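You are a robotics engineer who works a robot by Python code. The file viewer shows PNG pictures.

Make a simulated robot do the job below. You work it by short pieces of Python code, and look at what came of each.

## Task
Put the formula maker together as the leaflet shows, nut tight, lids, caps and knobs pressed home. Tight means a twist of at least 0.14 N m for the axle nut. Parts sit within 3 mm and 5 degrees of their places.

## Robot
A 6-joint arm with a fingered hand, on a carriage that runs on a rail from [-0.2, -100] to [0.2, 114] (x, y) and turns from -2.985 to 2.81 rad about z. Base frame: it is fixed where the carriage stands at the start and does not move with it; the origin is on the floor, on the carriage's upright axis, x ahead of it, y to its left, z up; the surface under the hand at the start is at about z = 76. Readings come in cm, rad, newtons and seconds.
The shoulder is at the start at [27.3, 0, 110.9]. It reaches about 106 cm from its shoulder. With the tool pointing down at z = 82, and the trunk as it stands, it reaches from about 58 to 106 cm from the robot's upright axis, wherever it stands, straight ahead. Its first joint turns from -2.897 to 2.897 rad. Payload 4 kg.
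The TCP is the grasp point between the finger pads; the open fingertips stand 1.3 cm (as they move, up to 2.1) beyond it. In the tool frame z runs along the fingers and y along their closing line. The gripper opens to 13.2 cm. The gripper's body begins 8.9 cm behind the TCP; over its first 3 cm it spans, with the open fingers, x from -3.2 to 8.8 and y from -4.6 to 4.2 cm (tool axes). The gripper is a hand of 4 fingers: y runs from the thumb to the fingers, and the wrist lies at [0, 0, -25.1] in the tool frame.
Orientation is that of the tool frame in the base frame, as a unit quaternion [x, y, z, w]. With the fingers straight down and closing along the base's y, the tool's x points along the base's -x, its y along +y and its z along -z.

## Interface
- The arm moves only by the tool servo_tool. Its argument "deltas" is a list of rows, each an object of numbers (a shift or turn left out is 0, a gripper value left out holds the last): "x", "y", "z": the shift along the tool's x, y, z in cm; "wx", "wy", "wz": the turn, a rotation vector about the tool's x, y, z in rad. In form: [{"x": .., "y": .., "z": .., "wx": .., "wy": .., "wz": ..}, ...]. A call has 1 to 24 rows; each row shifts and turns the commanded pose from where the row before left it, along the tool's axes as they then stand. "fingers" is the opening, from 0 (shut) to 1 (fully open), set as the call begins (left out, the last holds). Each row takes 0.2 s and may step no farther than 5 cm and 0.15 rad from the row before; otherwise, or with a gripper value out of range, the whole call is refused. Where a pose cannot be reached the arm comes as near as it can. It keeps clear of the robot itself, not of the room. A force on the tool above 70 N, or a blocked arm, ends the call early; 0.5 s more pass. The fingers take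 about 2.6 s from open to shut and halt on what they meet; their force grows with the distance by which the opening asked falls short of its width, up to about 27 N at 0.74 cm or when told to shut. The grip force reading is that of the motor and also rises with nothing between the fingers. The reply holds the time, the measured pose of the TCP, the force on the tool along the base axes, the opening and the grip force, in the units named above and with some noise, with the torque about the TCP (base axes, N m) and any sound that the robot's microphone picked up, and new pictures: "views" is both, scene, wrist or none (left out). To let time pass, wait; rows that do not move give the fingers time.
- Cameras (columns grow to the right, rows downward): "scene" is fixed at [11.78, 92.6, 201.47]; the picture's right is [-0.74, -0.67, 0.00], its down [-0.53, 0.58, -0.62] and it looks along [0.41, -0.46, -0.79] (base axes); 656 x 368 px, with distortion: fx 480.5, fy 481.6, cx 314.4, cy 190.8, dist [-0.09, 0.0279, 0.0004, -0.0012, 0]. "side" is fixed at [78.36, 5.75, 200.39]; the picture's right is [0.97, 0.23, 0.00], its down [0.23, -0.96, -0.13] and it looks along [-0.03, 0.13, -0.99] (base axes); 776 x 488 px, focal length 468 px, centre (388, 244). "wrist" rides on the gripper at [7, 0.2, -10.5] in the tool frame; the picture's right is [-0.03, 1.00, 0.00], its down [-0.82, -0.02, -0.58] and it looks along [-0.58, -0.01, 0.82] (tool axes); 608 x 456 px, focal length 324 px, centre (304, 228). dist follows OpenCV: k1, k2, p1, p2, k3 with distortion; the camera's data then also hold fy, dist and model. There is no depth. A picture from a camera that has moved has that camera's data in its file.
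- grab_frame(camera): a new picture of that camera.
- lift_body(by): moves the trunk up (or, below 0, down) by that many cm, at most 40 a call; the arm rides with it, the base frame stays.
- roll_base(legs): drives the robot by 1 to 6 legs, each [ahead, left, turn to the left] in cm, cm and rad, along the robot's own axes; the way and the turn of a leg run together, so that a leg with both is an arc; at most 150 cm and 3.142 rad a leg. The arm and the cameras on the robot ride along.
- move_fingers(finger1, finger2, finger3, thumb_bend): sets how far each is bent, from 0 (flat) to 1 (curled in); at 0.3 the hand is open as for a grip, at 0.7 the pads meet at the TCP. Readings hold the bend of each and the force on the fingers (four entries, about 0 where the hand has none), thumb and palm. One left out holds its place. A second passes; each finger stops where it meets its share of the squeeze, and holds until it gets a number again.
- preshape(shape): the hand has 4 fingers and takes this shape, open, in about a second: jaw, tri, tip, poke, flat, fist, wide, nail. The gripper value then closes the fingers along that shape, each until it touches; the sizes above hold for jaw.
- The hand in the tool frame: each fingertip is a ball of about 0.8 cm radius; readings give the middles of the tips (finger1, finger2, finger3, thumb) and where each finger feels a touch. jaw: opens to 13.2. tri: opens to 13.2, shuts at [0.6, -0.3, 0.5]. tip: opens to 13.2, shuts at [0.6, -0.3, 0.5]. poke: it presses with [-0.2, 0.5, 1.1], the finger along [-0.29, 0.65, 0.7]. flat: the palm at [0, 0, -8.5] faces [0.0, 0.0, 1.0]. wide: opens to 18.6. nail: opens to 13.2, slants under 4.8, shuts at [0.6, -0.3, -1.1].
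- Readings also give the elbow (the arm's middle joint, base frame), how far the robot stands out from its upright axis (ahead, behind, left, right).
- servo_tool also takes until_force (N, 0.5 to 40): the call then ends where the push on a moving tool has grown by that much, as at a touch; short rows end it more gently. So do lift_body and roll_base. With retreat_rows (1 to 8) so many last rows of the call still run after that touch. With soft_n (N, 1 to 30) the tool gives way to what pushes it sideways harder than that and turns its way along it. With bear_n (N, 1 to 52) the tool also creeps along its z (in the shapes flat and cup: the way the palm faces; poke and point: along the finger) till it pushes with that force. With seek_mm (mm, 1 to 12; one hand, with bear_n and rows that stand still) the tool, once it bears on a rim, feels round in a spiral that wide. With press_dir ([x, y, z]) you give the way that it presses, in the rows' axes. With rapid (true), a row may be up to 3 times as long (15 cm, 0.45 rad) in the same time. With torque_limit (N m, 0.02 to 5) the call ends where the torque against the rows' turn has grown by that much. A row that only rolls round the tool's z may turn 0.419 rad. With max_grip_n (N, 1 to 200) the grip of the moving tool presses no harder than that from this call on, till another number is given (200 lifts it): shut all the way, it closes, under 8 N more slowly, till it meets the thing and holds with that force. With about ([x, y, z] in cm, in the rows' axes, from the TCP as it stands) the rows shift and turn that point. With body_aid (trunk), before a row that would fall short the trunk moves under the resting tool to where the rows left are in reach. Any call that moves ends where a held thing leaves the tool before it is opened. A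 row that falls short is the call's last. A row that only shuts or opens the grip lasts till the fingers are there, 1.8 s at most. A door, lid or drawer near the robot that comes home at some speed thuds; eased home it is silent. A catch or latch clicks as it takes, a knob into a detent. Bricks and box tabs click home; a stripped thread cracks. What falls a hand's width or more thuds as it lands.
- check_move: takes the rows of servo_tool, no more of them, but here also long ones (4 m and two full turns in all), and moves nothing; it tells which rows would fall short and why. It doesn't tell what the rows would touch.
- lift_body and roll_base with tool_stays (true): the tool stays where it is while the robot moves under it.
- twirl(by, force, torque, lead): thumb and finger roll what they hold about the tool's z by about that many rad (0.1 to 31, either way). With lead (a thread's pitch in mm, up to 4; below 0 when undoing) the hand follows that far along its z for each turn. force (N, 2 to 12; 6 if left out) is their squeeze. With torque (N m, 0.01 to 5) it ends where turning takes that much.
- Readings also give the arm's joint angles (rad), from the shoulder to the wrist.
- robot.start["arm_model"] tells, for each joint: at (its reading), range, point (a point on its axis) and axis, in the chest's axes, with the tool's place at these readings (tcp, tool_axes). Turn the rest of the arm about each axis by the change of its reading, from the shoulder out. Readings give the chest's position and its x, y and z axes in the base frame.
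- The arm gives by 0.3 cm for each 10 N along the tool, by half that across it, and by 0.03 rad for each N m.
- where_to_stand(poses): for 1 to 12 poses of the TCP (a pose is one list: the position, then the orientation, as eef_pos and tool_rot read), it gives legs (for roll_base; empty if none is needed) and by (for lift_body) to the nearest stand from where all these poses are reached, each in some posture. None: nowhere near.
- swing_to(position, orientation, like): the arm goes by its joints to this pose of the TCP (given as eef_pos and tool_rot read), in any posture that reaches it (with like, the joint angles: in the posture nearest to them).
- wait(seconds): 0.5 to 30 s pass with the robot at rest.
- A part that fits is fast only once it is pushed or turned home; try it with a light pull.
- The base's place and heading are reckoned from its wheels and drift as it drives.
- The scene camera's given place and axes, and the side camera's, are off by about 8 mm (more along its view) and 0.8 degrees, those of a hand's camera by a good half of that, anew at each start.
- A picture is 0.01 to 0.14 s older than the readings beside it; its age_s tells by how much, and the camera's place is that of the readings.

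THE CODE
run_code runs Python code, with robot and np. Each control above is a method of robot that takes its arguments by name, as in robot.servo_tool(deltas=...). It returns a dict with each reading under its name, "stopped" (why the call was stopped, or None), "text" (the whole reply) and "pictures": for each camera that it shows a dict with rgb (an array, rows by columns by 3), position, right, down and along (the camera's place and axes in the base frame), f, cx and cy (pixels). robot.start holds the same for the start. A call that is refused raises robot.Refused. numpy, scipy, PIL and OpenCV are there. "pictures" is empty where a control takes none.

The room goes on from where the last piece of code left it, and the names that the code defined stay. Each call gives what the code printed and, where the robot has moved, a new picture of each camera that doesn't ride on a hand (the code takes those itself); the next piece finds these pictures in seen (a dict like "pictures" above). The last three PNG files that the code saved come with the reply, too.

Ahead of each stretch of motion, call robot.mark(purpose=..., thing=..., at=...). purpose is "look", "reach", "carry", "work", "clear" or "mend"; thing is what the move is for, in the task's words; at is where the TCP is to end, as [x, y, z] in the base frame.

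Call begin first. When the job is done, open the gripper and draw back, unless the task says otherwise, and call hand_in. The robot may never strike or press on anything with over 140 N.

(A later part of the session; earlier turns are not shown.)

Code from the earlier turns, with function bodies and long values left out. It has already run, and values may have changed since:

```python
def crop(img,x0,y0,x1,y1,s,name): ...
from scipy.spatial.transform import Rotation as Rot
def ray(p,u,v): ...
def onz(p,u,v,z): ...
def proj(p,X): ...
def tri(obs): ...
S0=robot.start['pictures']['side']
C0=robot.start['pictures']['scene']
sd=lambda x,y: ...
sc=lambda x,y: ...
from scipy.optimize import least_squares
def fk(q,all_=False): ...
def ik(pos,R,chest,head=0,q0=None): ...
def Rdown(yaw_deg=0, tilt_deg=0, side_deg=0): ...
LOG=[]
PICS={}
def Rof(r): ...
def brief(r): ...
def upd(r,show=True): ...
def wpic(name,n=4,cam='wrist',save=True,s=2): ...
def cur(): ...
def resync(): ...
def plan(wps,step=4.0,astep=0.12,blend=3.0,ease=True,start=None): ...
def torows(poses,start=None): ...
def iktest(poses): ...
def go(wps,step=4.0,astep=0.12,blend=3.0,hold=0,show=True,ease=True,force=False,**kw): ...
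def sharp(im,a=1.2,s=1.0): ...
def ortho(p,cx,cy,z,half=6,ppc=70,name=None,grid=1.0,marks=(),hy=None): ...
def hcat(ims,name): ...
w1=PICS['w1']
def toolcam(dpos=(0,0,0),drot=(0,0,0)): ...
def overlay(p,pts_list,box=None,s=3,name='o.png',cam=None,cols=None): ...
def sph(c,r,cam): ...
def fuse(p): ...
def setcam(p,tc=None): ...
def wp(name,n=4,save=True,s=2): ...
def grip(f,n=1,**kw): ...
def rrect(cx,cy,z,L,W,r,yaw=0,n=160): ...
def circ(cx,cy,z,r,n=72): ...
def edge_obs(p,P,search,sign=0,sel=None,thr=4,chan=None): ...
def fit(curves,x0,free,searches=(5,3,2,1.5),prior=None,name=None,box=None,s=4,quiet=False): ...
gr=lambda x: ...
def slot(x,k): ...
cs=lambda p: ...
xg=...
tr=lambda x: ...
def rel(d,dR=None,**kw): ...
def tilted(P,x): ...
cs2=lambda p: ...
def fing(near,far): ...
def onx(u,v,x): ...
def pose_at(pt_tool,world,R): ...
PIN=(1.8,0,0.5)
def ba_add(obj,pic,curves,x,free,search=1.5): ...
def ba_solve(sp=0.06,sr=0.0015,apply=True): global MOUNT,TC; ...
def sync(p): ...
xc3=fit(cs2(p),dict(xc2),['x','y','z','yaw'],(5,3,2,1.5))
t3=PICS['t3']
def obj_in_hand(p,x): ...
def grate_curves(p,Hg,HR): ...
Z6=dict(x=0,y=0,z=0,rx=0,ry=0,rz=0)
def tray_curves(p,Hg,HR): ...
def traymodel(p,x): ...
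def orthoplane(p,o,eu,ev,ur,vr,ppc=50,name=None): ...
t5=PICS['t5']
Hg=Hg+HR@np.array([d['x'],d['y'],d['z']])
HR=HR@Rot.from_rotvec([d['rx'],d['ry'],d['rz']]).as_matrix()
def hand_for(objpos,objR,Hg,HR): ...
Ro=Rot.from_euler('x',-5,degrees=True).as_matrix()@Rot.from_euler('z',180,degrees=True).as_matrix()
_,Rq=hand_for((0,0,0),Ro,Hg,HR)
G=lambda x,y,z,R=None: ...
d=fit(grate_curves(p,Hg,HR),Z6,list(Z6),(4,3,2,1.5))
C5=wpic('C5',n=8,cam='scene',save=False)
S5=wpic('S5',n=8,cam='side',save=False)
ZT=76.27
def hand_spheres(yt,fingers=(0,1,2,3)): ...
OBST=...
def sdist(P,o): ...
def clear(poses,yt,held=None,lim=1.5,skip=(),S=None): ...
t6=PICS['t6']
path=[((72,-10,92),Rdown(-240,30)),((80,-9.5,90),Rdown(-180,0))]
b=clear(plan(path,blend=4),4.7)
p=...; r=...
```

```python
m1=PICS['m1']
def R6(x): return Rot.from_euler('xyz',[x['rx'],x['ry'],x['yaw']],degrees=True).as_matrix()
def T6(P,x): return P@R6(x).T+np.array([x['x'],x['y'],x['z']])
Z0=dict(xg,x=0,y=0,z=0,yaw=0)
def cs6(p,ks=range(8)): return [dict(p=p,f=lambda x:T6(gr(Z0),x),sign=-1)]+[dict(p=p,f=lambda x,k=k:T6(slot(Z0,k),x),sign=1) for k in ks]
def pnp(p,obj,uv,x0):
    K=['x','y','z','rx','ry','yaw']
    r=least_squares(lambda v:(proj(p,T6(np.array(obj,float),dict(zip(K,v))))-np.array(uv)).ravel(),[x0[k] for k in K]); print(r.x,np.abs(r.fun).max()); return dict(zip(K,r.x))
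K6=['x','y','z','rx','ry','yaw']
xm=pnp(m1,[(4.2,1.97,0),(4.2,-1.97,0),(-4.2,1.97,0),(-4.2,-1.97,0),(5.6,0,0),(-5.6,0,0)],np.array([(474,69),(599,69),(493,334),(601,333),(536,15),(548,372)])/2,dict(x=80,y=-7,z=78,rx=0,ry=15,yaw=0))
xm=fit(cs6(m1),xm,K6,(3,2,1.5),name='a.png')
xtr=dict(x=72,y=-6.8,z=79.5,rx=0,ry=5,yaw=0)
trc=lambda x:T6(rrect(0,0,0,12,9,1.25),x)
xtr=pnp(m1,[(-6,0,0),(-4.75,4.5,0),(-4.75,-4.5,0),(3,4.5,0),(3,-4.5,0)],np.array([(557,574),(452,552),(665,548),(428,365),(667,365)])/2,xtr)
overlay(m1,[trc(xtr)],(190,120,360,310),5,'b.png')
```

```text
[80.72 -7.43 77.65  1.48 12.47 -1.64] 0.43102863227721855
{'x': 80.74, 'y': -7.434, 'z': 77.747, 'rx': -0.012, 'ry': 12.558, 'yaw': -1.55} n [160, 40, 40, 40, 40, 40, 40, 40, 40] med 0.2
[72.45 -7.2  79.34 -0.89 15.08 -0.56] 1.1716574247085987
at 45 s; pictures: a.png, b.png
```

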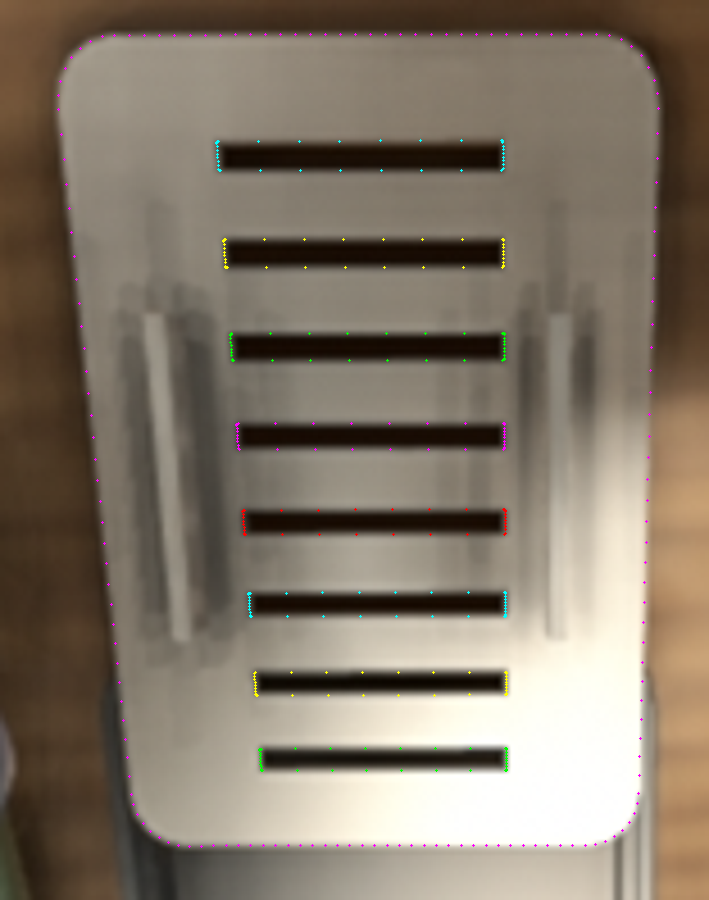

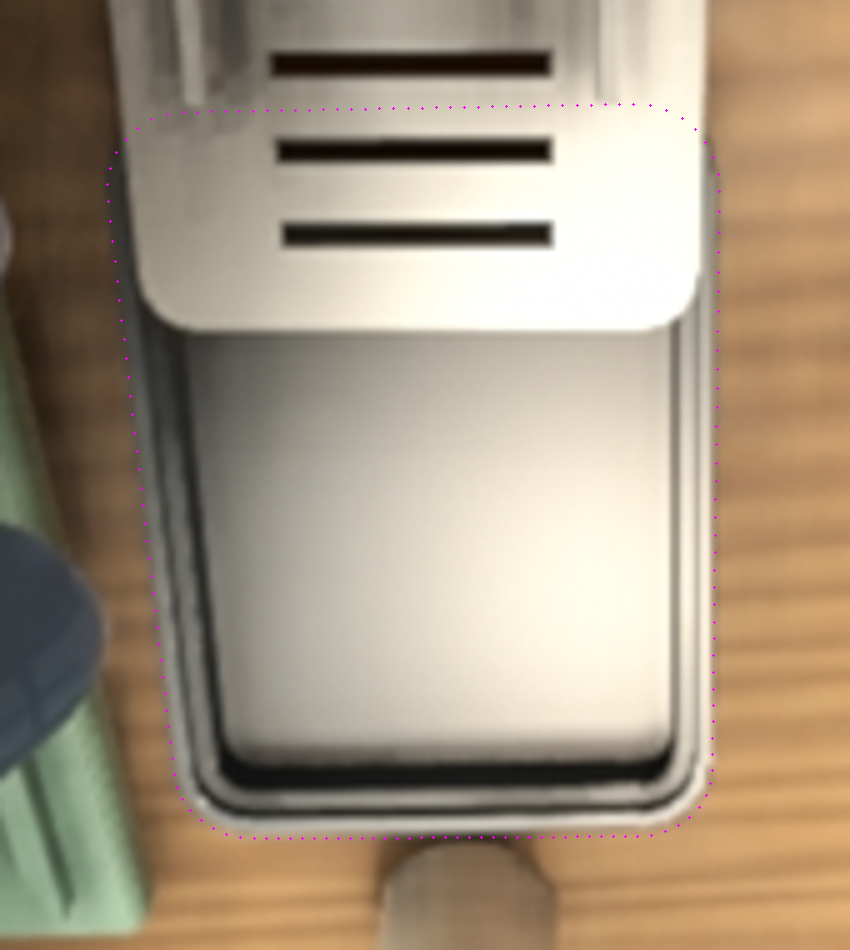

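```python
trayS=np.vstack([np.c_[(rrect(0,0,z,11.4,8.4,1.0,0,40))@HR.T+Hg,np.full(40,0.3)] for z in(-0.3,-1.4)])
path=[G(68.3,31,99,Rdown(-105,50)),G(68.5,14,102,Rdown(-180,51)),G(69,-6.3,100.5,Rdown(-255,51)),G(68.7,-6.3,89),G(67.0,-2.5,86)]
ps=plan(path,3.0,0.12,[5,8,3,2],start=(t5['T'],t5['Q']))
print(len(ps))
for i,(t,R) in enumerate(ps):
    P=trayS[:,:3]@R.T+t; S=hand_spheres([6.5,2.7,2.7,6.5]); P2=S[:,:3]@R.T+t
    if i>22: print(i,t,[round(float((sdist(P,OBST[k])-.3).min()),2) for k in('head','seat')],round(float((sdist(P2,OBST['head'])-S[:,3]).min()),2))
print('green knob before',onz(w1,763/2,240/2,78.2),'orange',onz(w1,603/2,257/2,78.2),onz(m1,776/2,365/2,78.2))
xtr=fit([dict(p=m1,f=trc,sel=lambda P,x:P[:,0]<75.5)],dict(xtr,x=72.55,z=79.25),K6,(3,2,1.5),prior={'rx':2},name='a.png')
print(T6(np.array([[6,0,-1.68],[-6,0,-1.68]]),xtr))
```

```text
33
23 [ 68.76  -0.35 102.18] [3.55, 2.85] 4.47
24 [ 68.84  -2.14 102.05] [3.41, 2.71] 4.33
25 [ 68.91  -3.86 101.84] [3.2, 2.5] 4.4
26 [ 68.95  -5.09 101.17] [2.54, 2.04] 4.81
27 [68.93 -5.95 98.64] [0.83, 1.78] 4.52
28 [68.87 -5.95 95.7 ] [0.93, 2.38] 3.23
29 [68.81 -5.95 92.76] [2.96, 4.75] 3.05
30 [68.47 -5.31 89.98] [5.45, 7.15] 3.42
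31 [67.54 -3.24 88.12] [7.1, 8.68] 3.22
32 [67.06 -2.16 87.26] [7.85, 9.44] 3.17
green knob before [73.72 -6.17 78.2 ] orange [ 74.46 -16.07  78.2 ] [ 74.92 -15.92  78.2 ]
{'x': 72.139, 'y': -7.196, 'z': 78.426, 'rx': -0.243, 'ry': 16.674, 'yaw': -0.065} n [101] med 0.06
[[77.41 -7.21 75.09]
 [65.91 -7.2  78.54]]
at 45 s; pictures: a.png
```

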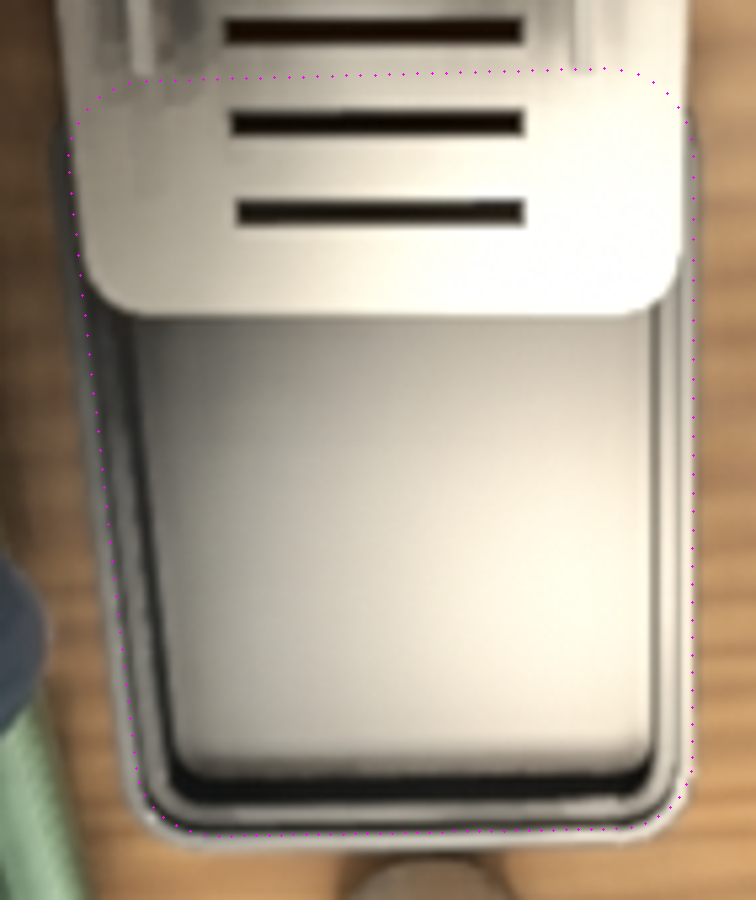

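```python
wood=[1,0,-1]
xtr=dict(x=72.5,y=-7.2,z=79.3,rx=0,ry=14,yaw=0)
xtr=fit([dict(p=m1,f=trc,sel=lambda P,x:(P[:,0]<76.5),chan=wood,sign=1,thr=2)],xtr,K6,(3,2,1.5),prior={'rx':2},name='a.png')
print(T6(np.array([[6,0,-1.68],[-6,0,-1.68],[6,0,0]]),xtr), 'grate underside there',T6(np.array([[-2.6,0,-0.25],[5.6,0,-0.25]]),xm))
S6=wpic('S6',n=6,cam='side',save=False)
```

```text
{'x': 72.58, 'y': -7.201, 'z': 79.326, 'rx': -0.206, 'ry': 15.613, 'yaw': -0.393} n [103] med 0.08
[[77.91 -7.24 76.09]
 [66.35 -7.16 79.32]
 [78.36 -7.24 77.71]] grate underside there [[78.15 -7.36 78.07]
 [86.15 -7.58 76.29]]
at 45 s; pictures: a.png
```

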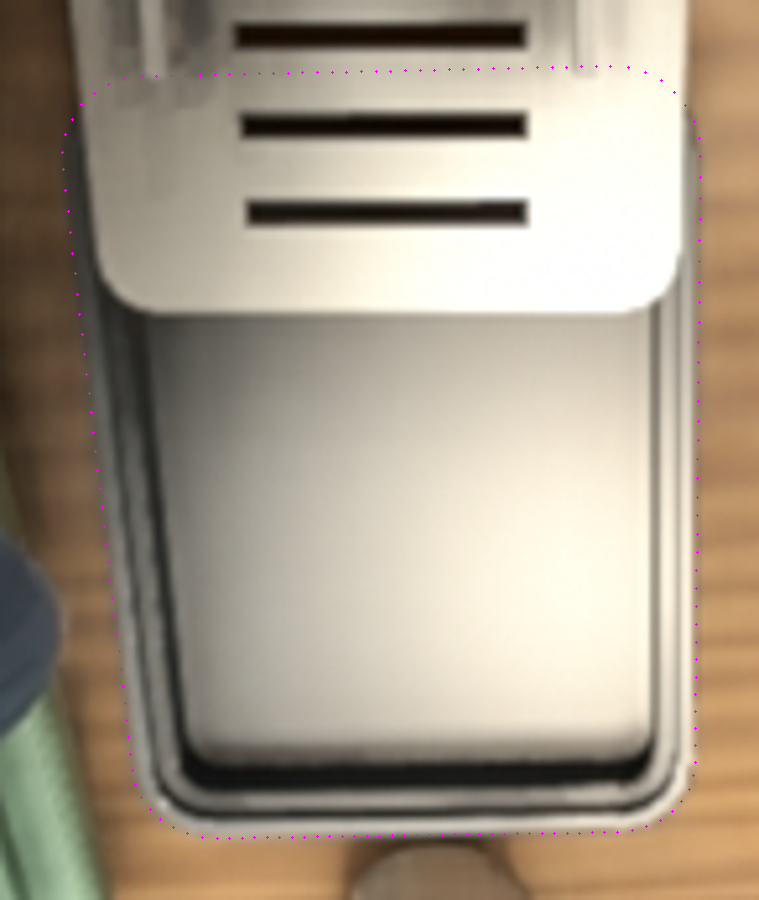

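```python
print('far mid joint at tip 3.72',onx(232,665,-0.7),onx(985,650,-0.7),'outer rim of joint',onx(191,660,-0.7))
print('near mid joint at tip 4.67',onx(1170,439,2.9),' at 3.4',onx(1110,427,2.9),onx(1210,450,2.9),'at 7.4',onx(1170,441,2.9))
print('column foot',[onz(m1,u/2,v/2,77.7) for u,v in[(328,215),(341,272),(345,205)]])
Rg=R6(xm); Rh=Rg@Rdown(-180)
Pg=np.array([xm['x'],xm['y'],xm['z']]); n=Rg[:,2]
sync(m1)
path=[(Pg+n*5.5+[0,-0.3,0],Rh),(Pg+n*2.0+[0,-0.1,0],Rh)]
b=clear(plan(path,step=2.5),4.0)
robot.mark(purpose='mend',thing='drip tray grate',at=(Pg+n*1.5).tolist())
r=go(path,step=2.5,fingers=0.49)
p=wp('m2'); x2=fit(cs6(p),xm,K6,(5,3,2,1.5)); print(obj_in_hand(p,x2)[0],r['fingertips'])
```

```text
far mid joint at tip 3.72 [-0.7  -5.06 -4.73] [-0.7   5.11 -4.75] outer rim of joint [-0.7  -5.68 -4.63]
near mid joint at tip 4.67 [ 2.9   5.65 -5.09]  at 3.4 [ 2.9   5.23 -4.85] [ 2.9   5.89 -5.29] at 7.4 [ 2.9   5.63 -5.13]
column foot [array([80.82, -0.14, 77.7 ]), array([78.84, -0.05, 77.7 ]), array([81.12, -0.8 , 77.7 ])]
clearance 6 rows {'column': (0.55, 5, [-1.8, -5.7, -4.9])}
t=46.4 pos=[81.07, -7.52, 79.56] z_ax=[-0.213, 0.009, -0.977] yaw=178.5 F=[-0.1, 0.2, 0.7] T=[-0.01, 0.0, 0.01] gap=6.5 grip=0.1 ff=[0.0, 0.1, 0.1, 0.0, 0.0, 0.0]
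   | joints allow a turn about the tool's z of: [1.571, -4.189]
{'x': 80.847, 'y': -7.472, 'z': 77.742, 'rx': -0.241, 'ry': 12.383, 'yaw': -1.512} n [125, 40, 40, 40, 40, 40, 40, 40, 40] med 0.18
[ 0.17 -0.11  1.87] [[1.77, 3.95, 0.54], [-1.74, 4.05, 0.56], [-1.84, -3.92, 0.5], [1.79, -4.09, 0.48]]
at 46 s; pictures: scene, side, m2.png
```

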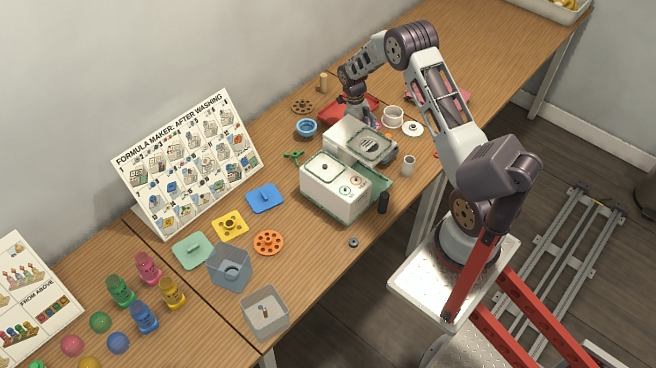

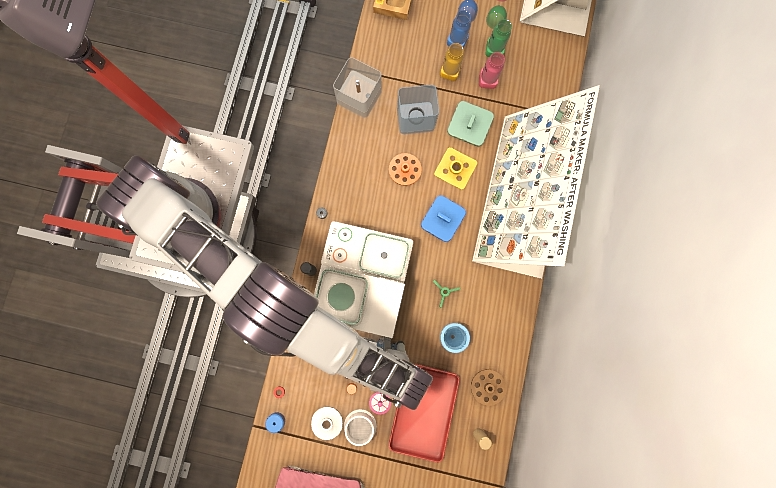

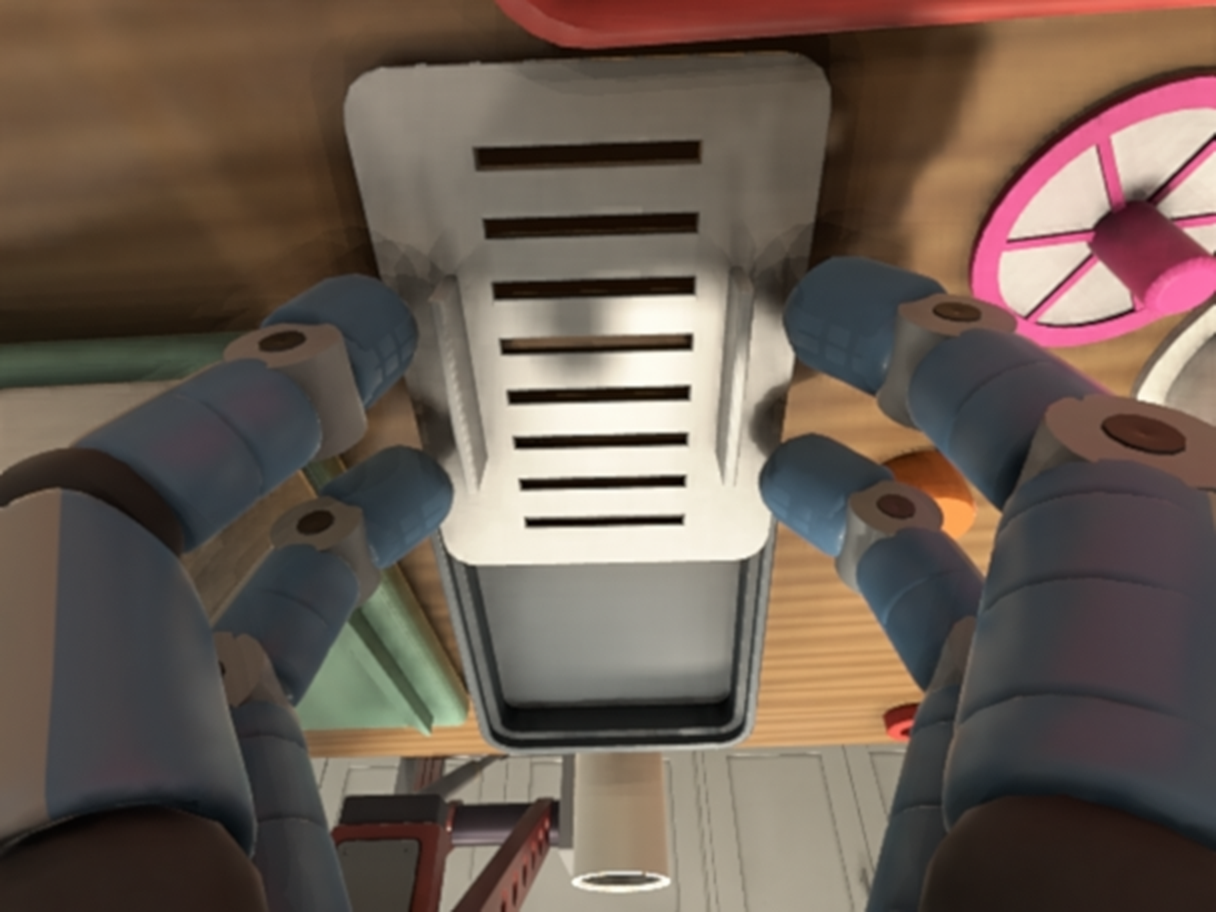

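```python
m2=PICS['m2']
r=rel(m2['Q']@np.array([0.17,-0.05,0.33]),step=0.4)
r=grip(0.0,max_grip_n=10)
p=wp('m3',save=False); x3=fit(cs6(p),x2,K6,(5,3,2,1.5)); 
def inhand6(p,x): return p['Q'].T@(np.array([x['x'],x['y'],x['z']])-p['T']), p['Q'].T@R6(x)
Hg,HR=inhand6(p,x3); print(Hg,HR)
trin=lambda x:T6(rrect(0,0,0,12-2*x['w'],9-2*x['w'],1.25-x['w']),x)
cv=[]
for q in(m1,m2):
    cv+=[dict(p=q,f=trc,sel=lambda P,x:(P[:,0]<75.5)&((P[:,1]<-9.8)|(P[:,1]>-4.5)),chan=wood,sign=1,thr=2),dict(p=q,f=trin,sel=lambda P,x:P[:,0]<67.6,sign=1)]
xtr=fit(cv,dict(xtr,w=0.25,z=79.4),K6+['w'],(2,1.5,1.2),prior={'rx':2},name='a.png')
print(T6(np.array([[6,0,-1.68],[-6,0,-1.68],[6,0,0]]),xtr))
```

```text
t=47.1 pos=[81.29, -7.61, 79.14] z_ax=[-0.213, 0.009, -0.977] yaw=178.5 F=[0.2, -0.2, 0.2] T=[-0.01, 0.0, -0.04] gap=6.5 grip=0.1 ff=[0.1, 0.1, 0.1, 0.0, 0.0, 0.0]
   | joints allow a turn about the tool's z of: [1.571, -4.189]
t=48.2 pos=[81.28, -7.62, 79.13] z_ax=[-0.213, 0.009, -0.977] yaw=178.5 F=[0.1, -0.5, -1.0] T=[-0.03, 0.03, -0.02] gap=5.29 grip=9.5 ff=[8.5, 8.8, 8.6, 0.0, 8.9, 0.0]
   | mean force: [-0.11, 0.24, -0.04] | touch: [[1.74, 2.94, 0.46], [-1.85, 2.88, 0.47], [-1.82, -2.9, 0.45], [1.77, -2.92, 0.49]] | joints allow a turn about the tool's z of: [1.571, -4.189]
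{'x': 80.845, 'y': -7.563, 'z': 77.721, 'rx': -0.34, 'ry': 12.363, 'yaw': -1.771} n [112, 40, 40, 40, 40, 40, 40, 40, 40] med 0.17
[-0.05  0.02  1.53] [[ 1.    0.    0.  ]
 [ 0.   -1.   -0.01]
 [ 0.    0.01 -1.  ]]
{'x': 72.525, 'y': -7.219, 'z': 79.359, 'rx': -0.099, 'ry': 14.261, 'yaw': -0.405, 'w': 0.305} n [75, 45, 73, 45] med 0.12
[[77.93 -7.26 76.25]
 [66.3  -7.18 79.21]
 [78.34 -7.26 77.88]]
at 48 s; pictures: scene, side, a.png
```

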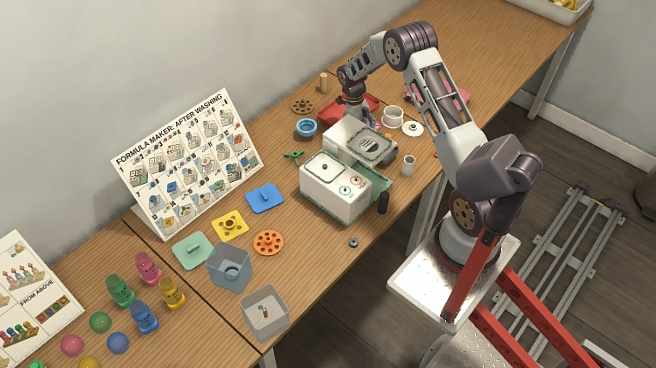

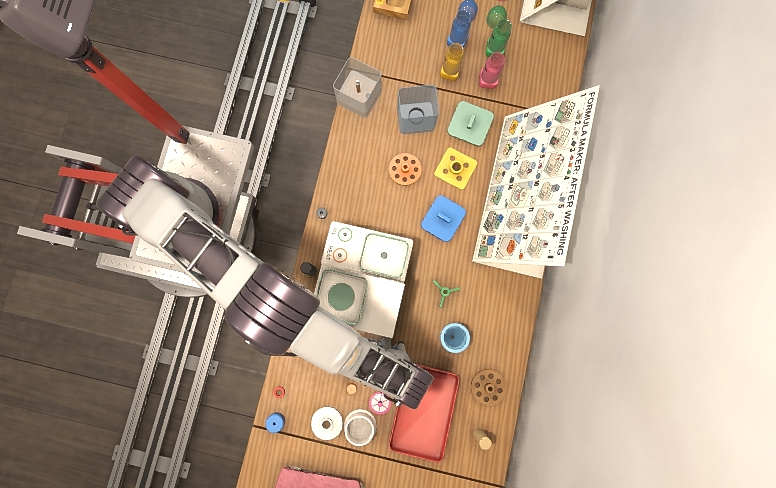

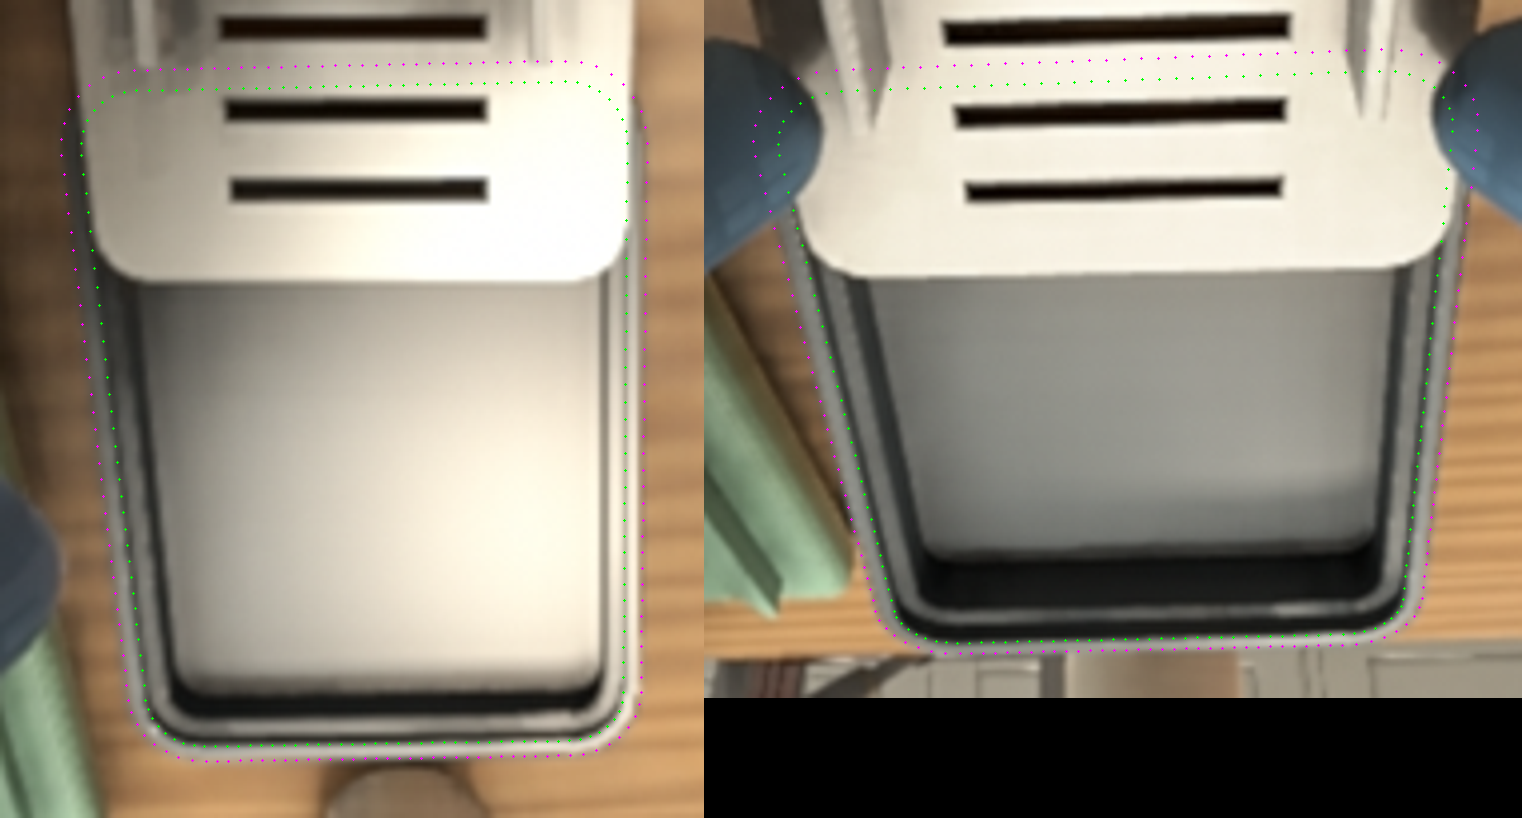

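```python
m3=PICS['m3']; sync(m3)
Rt=R6(xtr); Pt=np.array([xtr['x'],xtr['y'],xtr['z']]); nt=Rt[:,2]
path=[(m3['T']+[-0.9,0,1.8],None),hand_for(Pt+nt*2.2+[1.5,0,0],Rt,Hg,HR),hand_for(Pt+nt*1.3,Rt,Hg,HR)]
b=clear(plan(path,step=2,blend=1),3.4)
robot.mark(purpose='mend',thing='drip tray grate',at=hand_for(Pt,Rt,Hg,HR)[0].tolist())
r=go(path,step=1.8,blend=1)
p=wp('m4'); x4=fit(cs6(p),dict(xtr,x=(p['T']+p['Q']@Hg)[0],y=(p['T']+p['Q']@Hg)[1],z=(p['T']+p['Q']@Hg)[2]),K6,(4,3,2,1.5))
print('grate in tray frame',Rt.T@(np.array([x4['x'],x4['y'],x4['z']])-Pt))
overlay(p,[trc(xtr),trin(xtr)],(140,10,460,330),4,'a.png')
```

```text
clearance 6 rows {'column': (0.46, 4, [1.8, -5.5, -4.8])}
t=50.0 pos=[73.32, -7.16, 82.26] z_ax=[-0.25, 0.005, -0.968] yaw=179.3 F=[0.0, -0.8, -0.5] T=[-0.01, 0.01, 0.0] gap=5.29 grip=10.0 ff=[8.6, 8.9, 8.5, 0.0, 8.9, 0.0]
   | touch: [[1.74, 2.94, 0.44], [-1.9, 2.87, 0.53], [-1.85, -2.87, 0.5], [1.83, -2.89, 0.49]] | joints allow a turn about the tool's z of: [1.745, -4.189]
{'x': 72.919, 'y': -7.189, 'z': 80.871, 'rx': -0.35, 'ry': 14.415, 'yaw': -0.807} n [107, 40, 40, 40, 40, 37, 40, 40, 39] med 0.22
grate in tray frame [0.01 0.03 1.56]
at 50 s; pictures: scene, side, m4.png, a.png
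```

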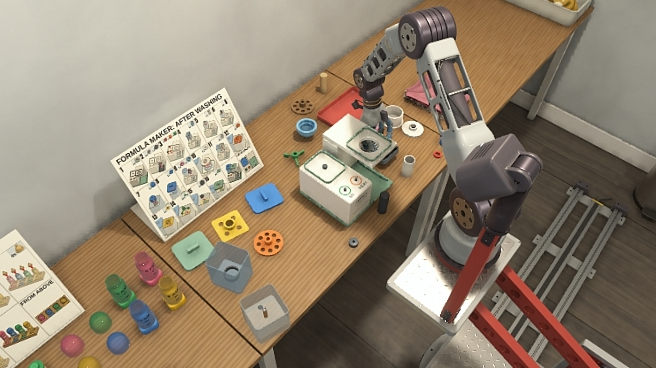

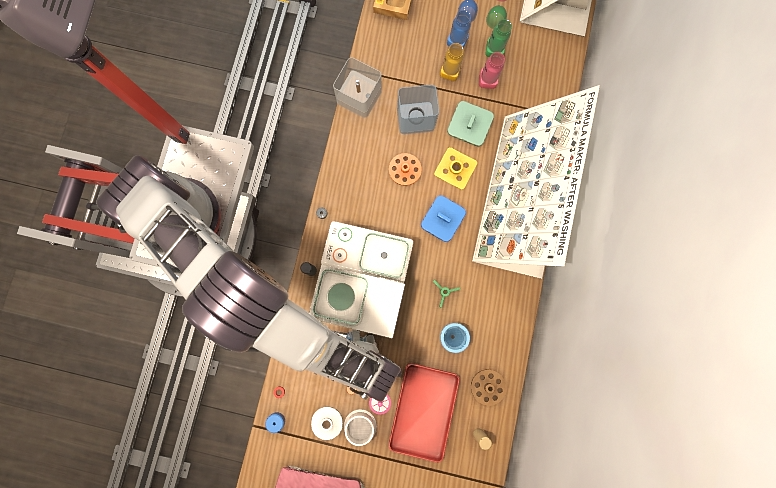

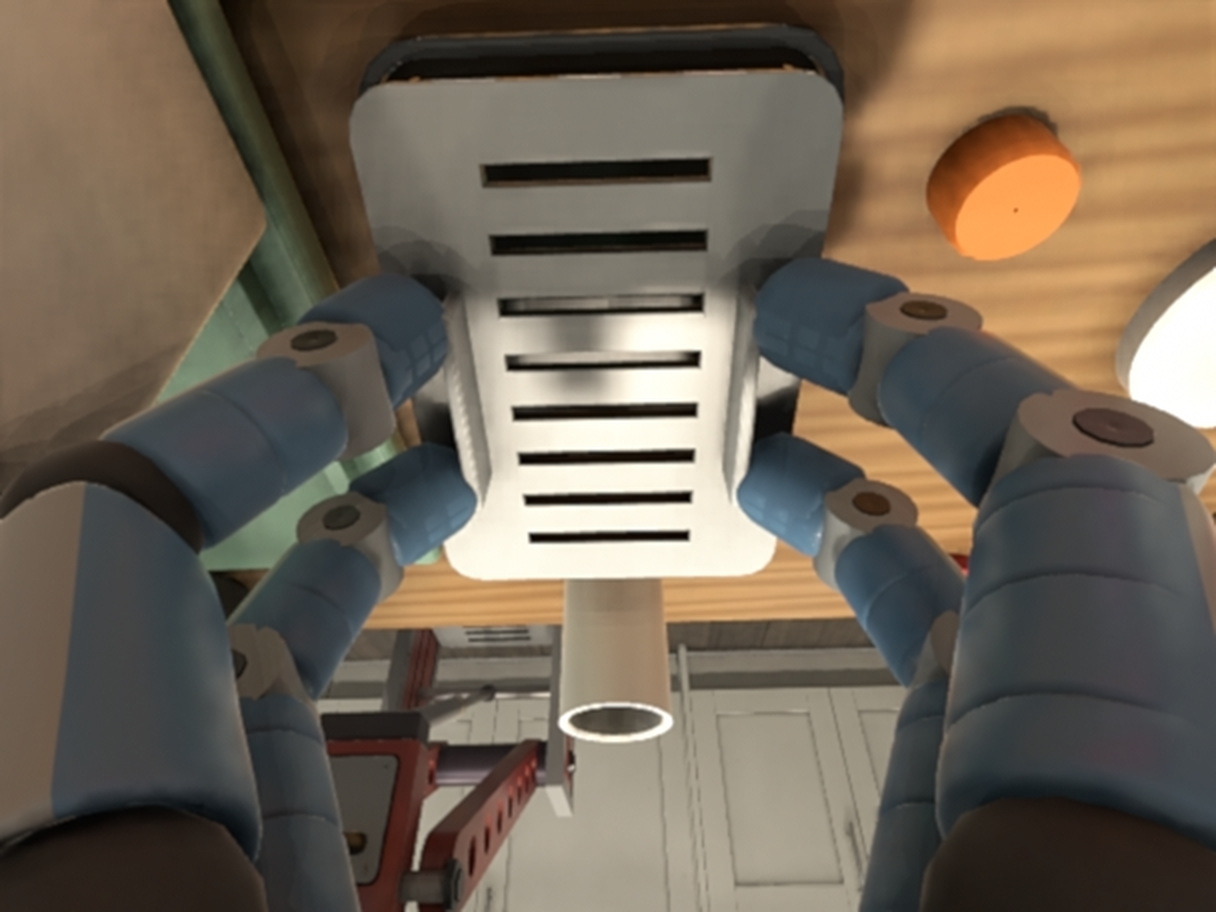

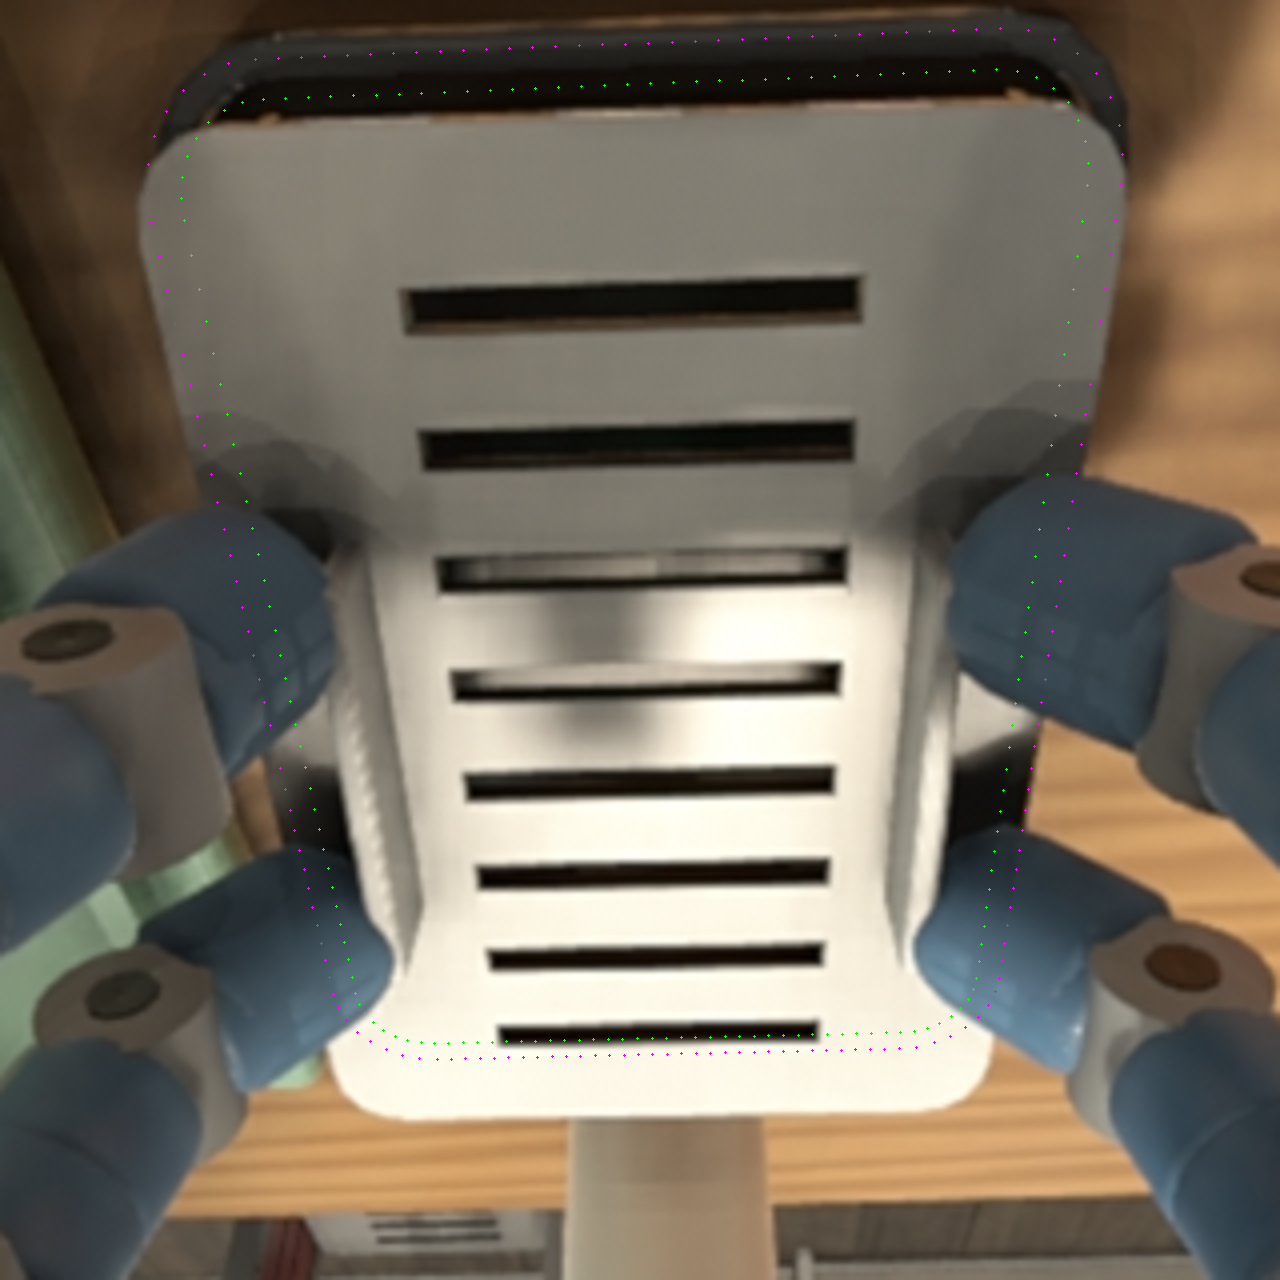

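```python
p0,R0=cur()
dx=Rt@np.array([0.09,-0.04,0])
r=go([(p0+dx-nt*0.8,None),(p0+dx-nt*1.52,None)],step=[0.4,0.15],blend=0,ease=False,until_force=2.5)
p=wp('m5',save=False); g=p['T']+p['Q']@Hg
x5=fit(cs6(p),dict(xtr,x=g[0],y=g[1],z=g[2]),K6,(4,3,2,1.5))
print('grate in tray frame',Rt.T@(np.array([x5['x'],x5['y'],x5['z']])-Pt))
crop(sharp(p['rgb'],.5),140,10,460,330,4,'a.png')
```

```text
t=52.2 pos=[73.13, -7.17, 80.87] z_ax=[-0.25, 0.007, -0.968] yaw=179.3 F=[-0.2, 0.4, 0.5] T=[0.02, -0.04, 0.0] gap=5.29 grip=10.1 ff=[8.9, 9.0, 8.9, 0.0, 9.0, 0.0] STOP:stopped in row 7: the force on the tool changed by as much as was asked; the commanded pose now lies on the row's line, as far along as the tool got
   | touch: [[1.79, 2.89, 0.54], [-1.77, 2.92, 0.45], [-1.8, -2.9, 0.49], [1.75, -2.86, 0.45]] | joints allow a turn about the tool's z of: [1.745, -4.189] | stopped in row 7: the force on the tool changed by as much as was asked; the commanded pose now lies on the row's line, as far along as the tool got
{'x': 72.704, 'y': -7.202, 'z': 79.358, 'rx': -0.224, 'ry': 14.512, 'yaw': -0.754} n [119, 40, 40, 40, 39, 39, 40, 40, 40] med 0.2
grate in tray frame [0.17 0.02 0.04]
at 52 s; pictures: scene, side, a.png
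```

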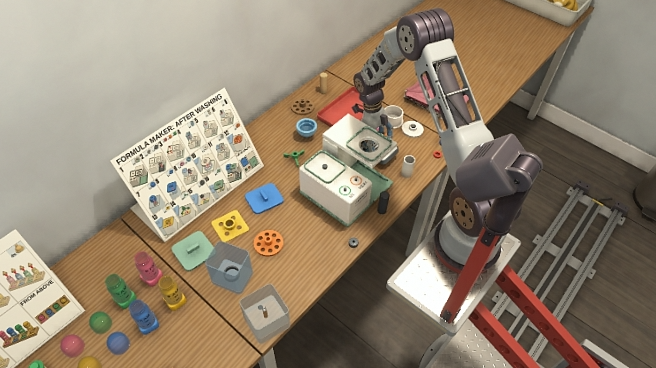

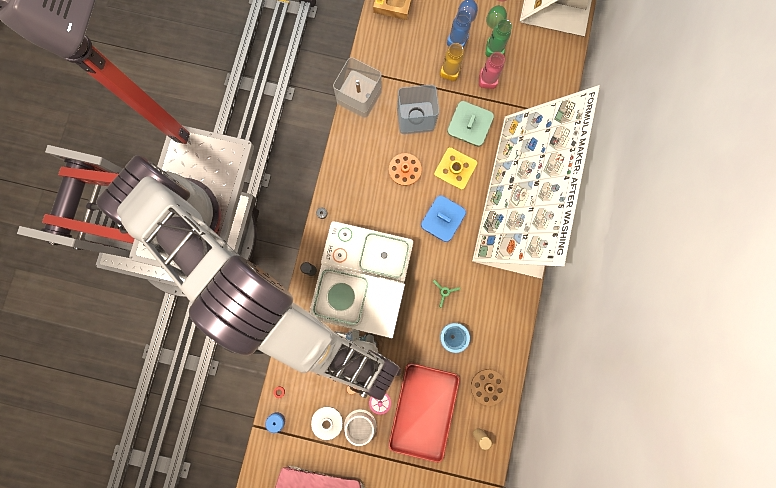

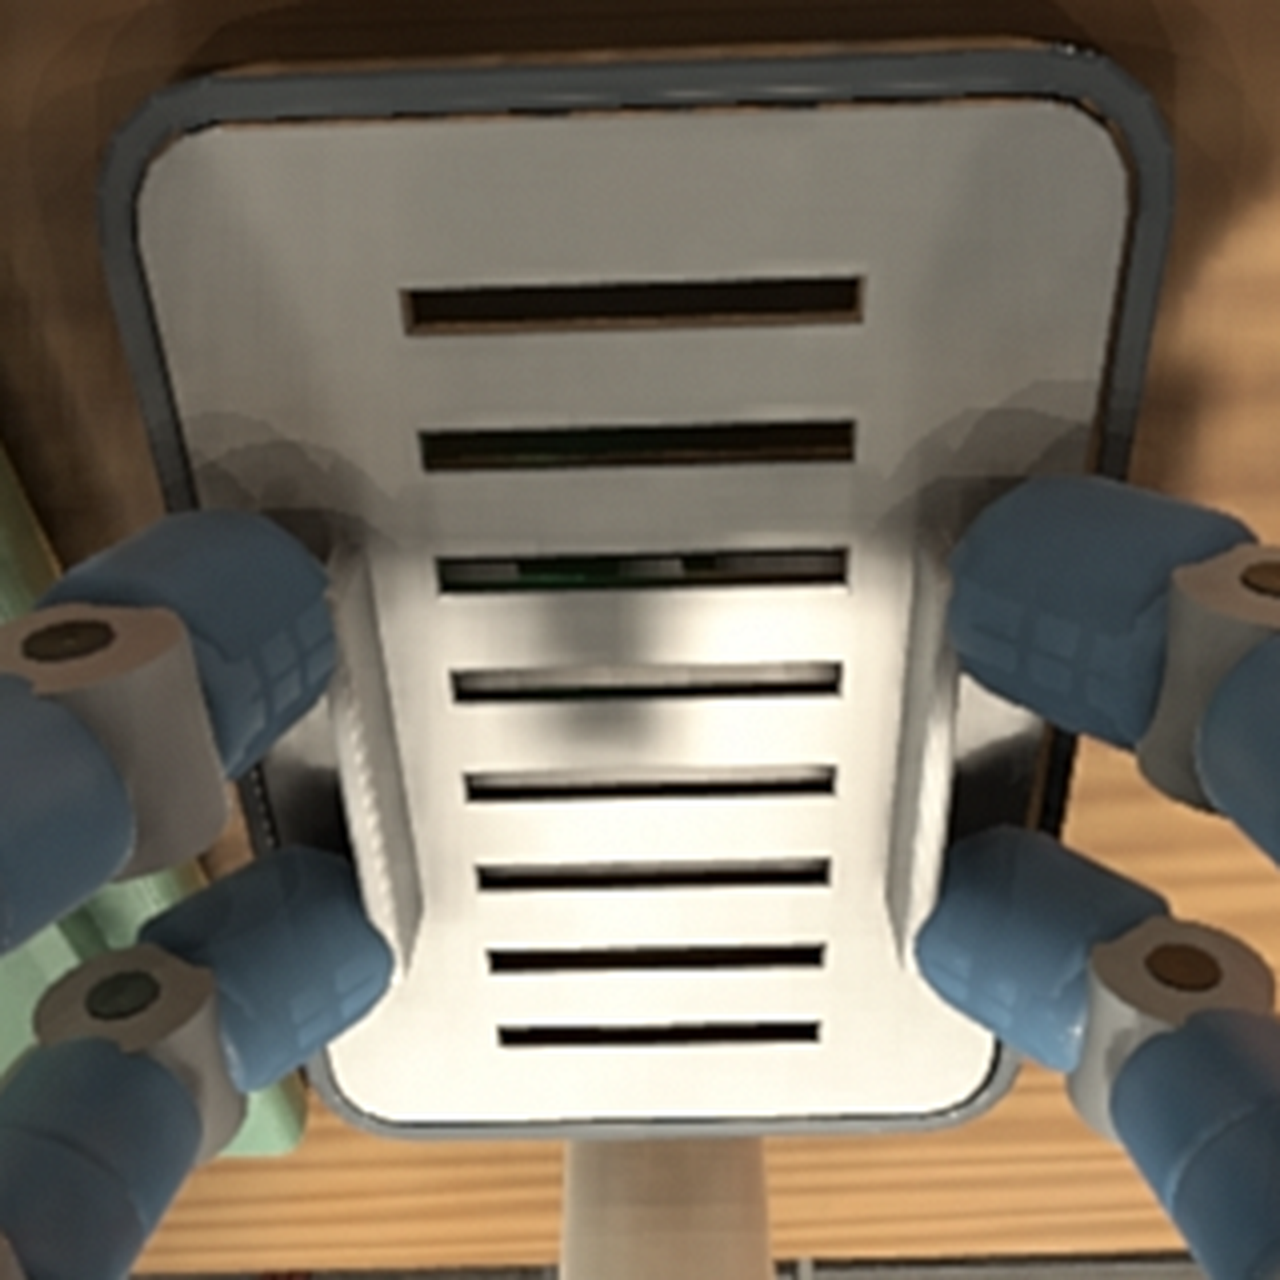

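```python
print([l.get('touch') for l in LOG if 32<l['clock']<38])
m5=PICS['m5']; sync(m5)
Rt=R6(dict(x5,ry=14.3,rx=-0.1,yaw=-0.5)); Pt=np.array([x5['x'],x5['y'],x5['z']])-Rt@[0.05,0,0]; nt=Rt[:,2]
Rp=Rt@Rdown(-270,52)
Ppick=Pt+Rt@np.array([-0.15,0,-0.55])
OBST['oknob']=('c',(74.7,-16),1.3,78.3)
p1=[(m5['T']+nt*2.5+[0,-0.4,0],None)]
p2=[(m5['T']+nt*4.5+[0,-4,0],Rt@Rdown(-195,10)),pose_at(PIN,Ppick+nt*4+[0,-3.5,0],Rt@Rdown(-255,42)),pose_at(PIN,Ppick+nt*2.6+[0,-1,0],Rp),pose_at(PIN,Ppick+nt*1.0,Rp)]
b1=clear(plan(p1),3.9)
b2=clear(plan(p1+p2,step=2.5,blend=1.5),7.0)
b3=clear(plan([pose_at(PIN,Ppick,Rp)],start=p2[-1])[-1:]*2,7.0,lim=2) if 0 else None
S=hand_spheres(7.0); t,R=pose_at(PIN,Ppick,Rp); P=S[:,:3]@R.T+t
print({k:round(float((sdist(P,o)-S[:,3]).min()),2) for k,o in OBST.items()})
```

```text
[[[1.94, 5.82, 0.42], None, None, [2.02, -6.06, -0.16]], [[1.94, 6.19, 0.42], None, None, [1.9, -5.93, -0.09]], [[1.95, 6.06, 0.43], None, None, [2.03, -5.99, -0.11]]]
clearance 1 rows {'column': (0.5, 0, [1.8, -5.6, -4.9])}
clearance 18 rows {'column': (-0.67, 0, [1.8, -6.9, -0.3]), 'oknob': (1.38, 0, [1.8, 7.0, 0.5]), 'table': (1.04, 17, [1.8, -7.0, 0.5])}
{'table': 0.08, 'base': 4.24, 'body': 16.43, 'head': 10.04, 'seat': 11.84, 'column': 4.04, 'tube': 3.31, 'filter': 16.45, 'cup': 2.55, 'cover': 2.44, 'pink': 3.52, 'oknob': 2.2, 'redtray': 5.13, 'bowl': 14.33, 'tank': 56.77, 'container': 59.82, 'bluecap': 14.09, 'dowel': 26.3, 'bottles': 72.24}
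at 52 s; pictures: none, as the robot has not moved
```

```python
robot.mark(purpose='mend',thing='drip tray',at=pose_at(PIN,Ppick,Rp)[0].tolist())
r=grip(0.46)
r=go([(m5['T']+nt*2.0,None),(m5['T']+nt*3.2+[0,-1.8,0],None)],step=2,blend=0.8,show=False)
r=go(p2,step=2.5,blend=1.5,astep=0.13,fingers=0.945)
p=wp('m6'); x6=fit(cs6(p,(0,1,6,7)),x5,K6,(5,3,2,1.5)); print(r['fingertips'])
print('pinch in grate frame',R6(x6).T@(p['T']+p['Q']@np.array(PIN)-[x6['x'],x6['y'],x6['z']]))
```

```text
t=53.3 pos=[73.12, -7.17, 80.85] z_ax=[-0.25, 0.005, -0.968] yaw=179.3 F=[-0.4, -0.5, -0.6] T=[0.02, -0.02, 0.01] gap=6.0 grip=0.0 ff=[0.0, 0.0, 0.0, 0.0, 0.0, 0.0]
   | mean force: [0.48, -0.13, 0.72] | joints allow a turn about the tool's z of: [1.745, -4.189]
t=58.1 pos=[73.0, -6.43, 81.46] z_ax=[-0.149, 0.79, -0.595] yaw=89.8 F=[0.3, 0.2, -0.7] T=[0.02, 0.0, 0.01] gap=12.51 grip=0.0 ff=[0.0, 0.0, 0.0, 0.0, 0.0, 0.0]
   | joints allow a turn about the tool's z of: [0.698, -5.236]
{'x': 72.68, 'y': -7.228, 'z': 79.336, 'rx': 0.281, 'ry': 14.374, 'yaw': -0.917} n [145, 39, 28, 20, 40] med 0.16
[[1.84, 7.06, 0.51], [-1.8, 7.07, 0.52], [-1.77, -7.08, 0.48], [1.82, -7.05, 0.49]]
pinch in grate frame [-0.23  0.06  0.52]
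at 58 s; pictures: scene, side, m6.png
```

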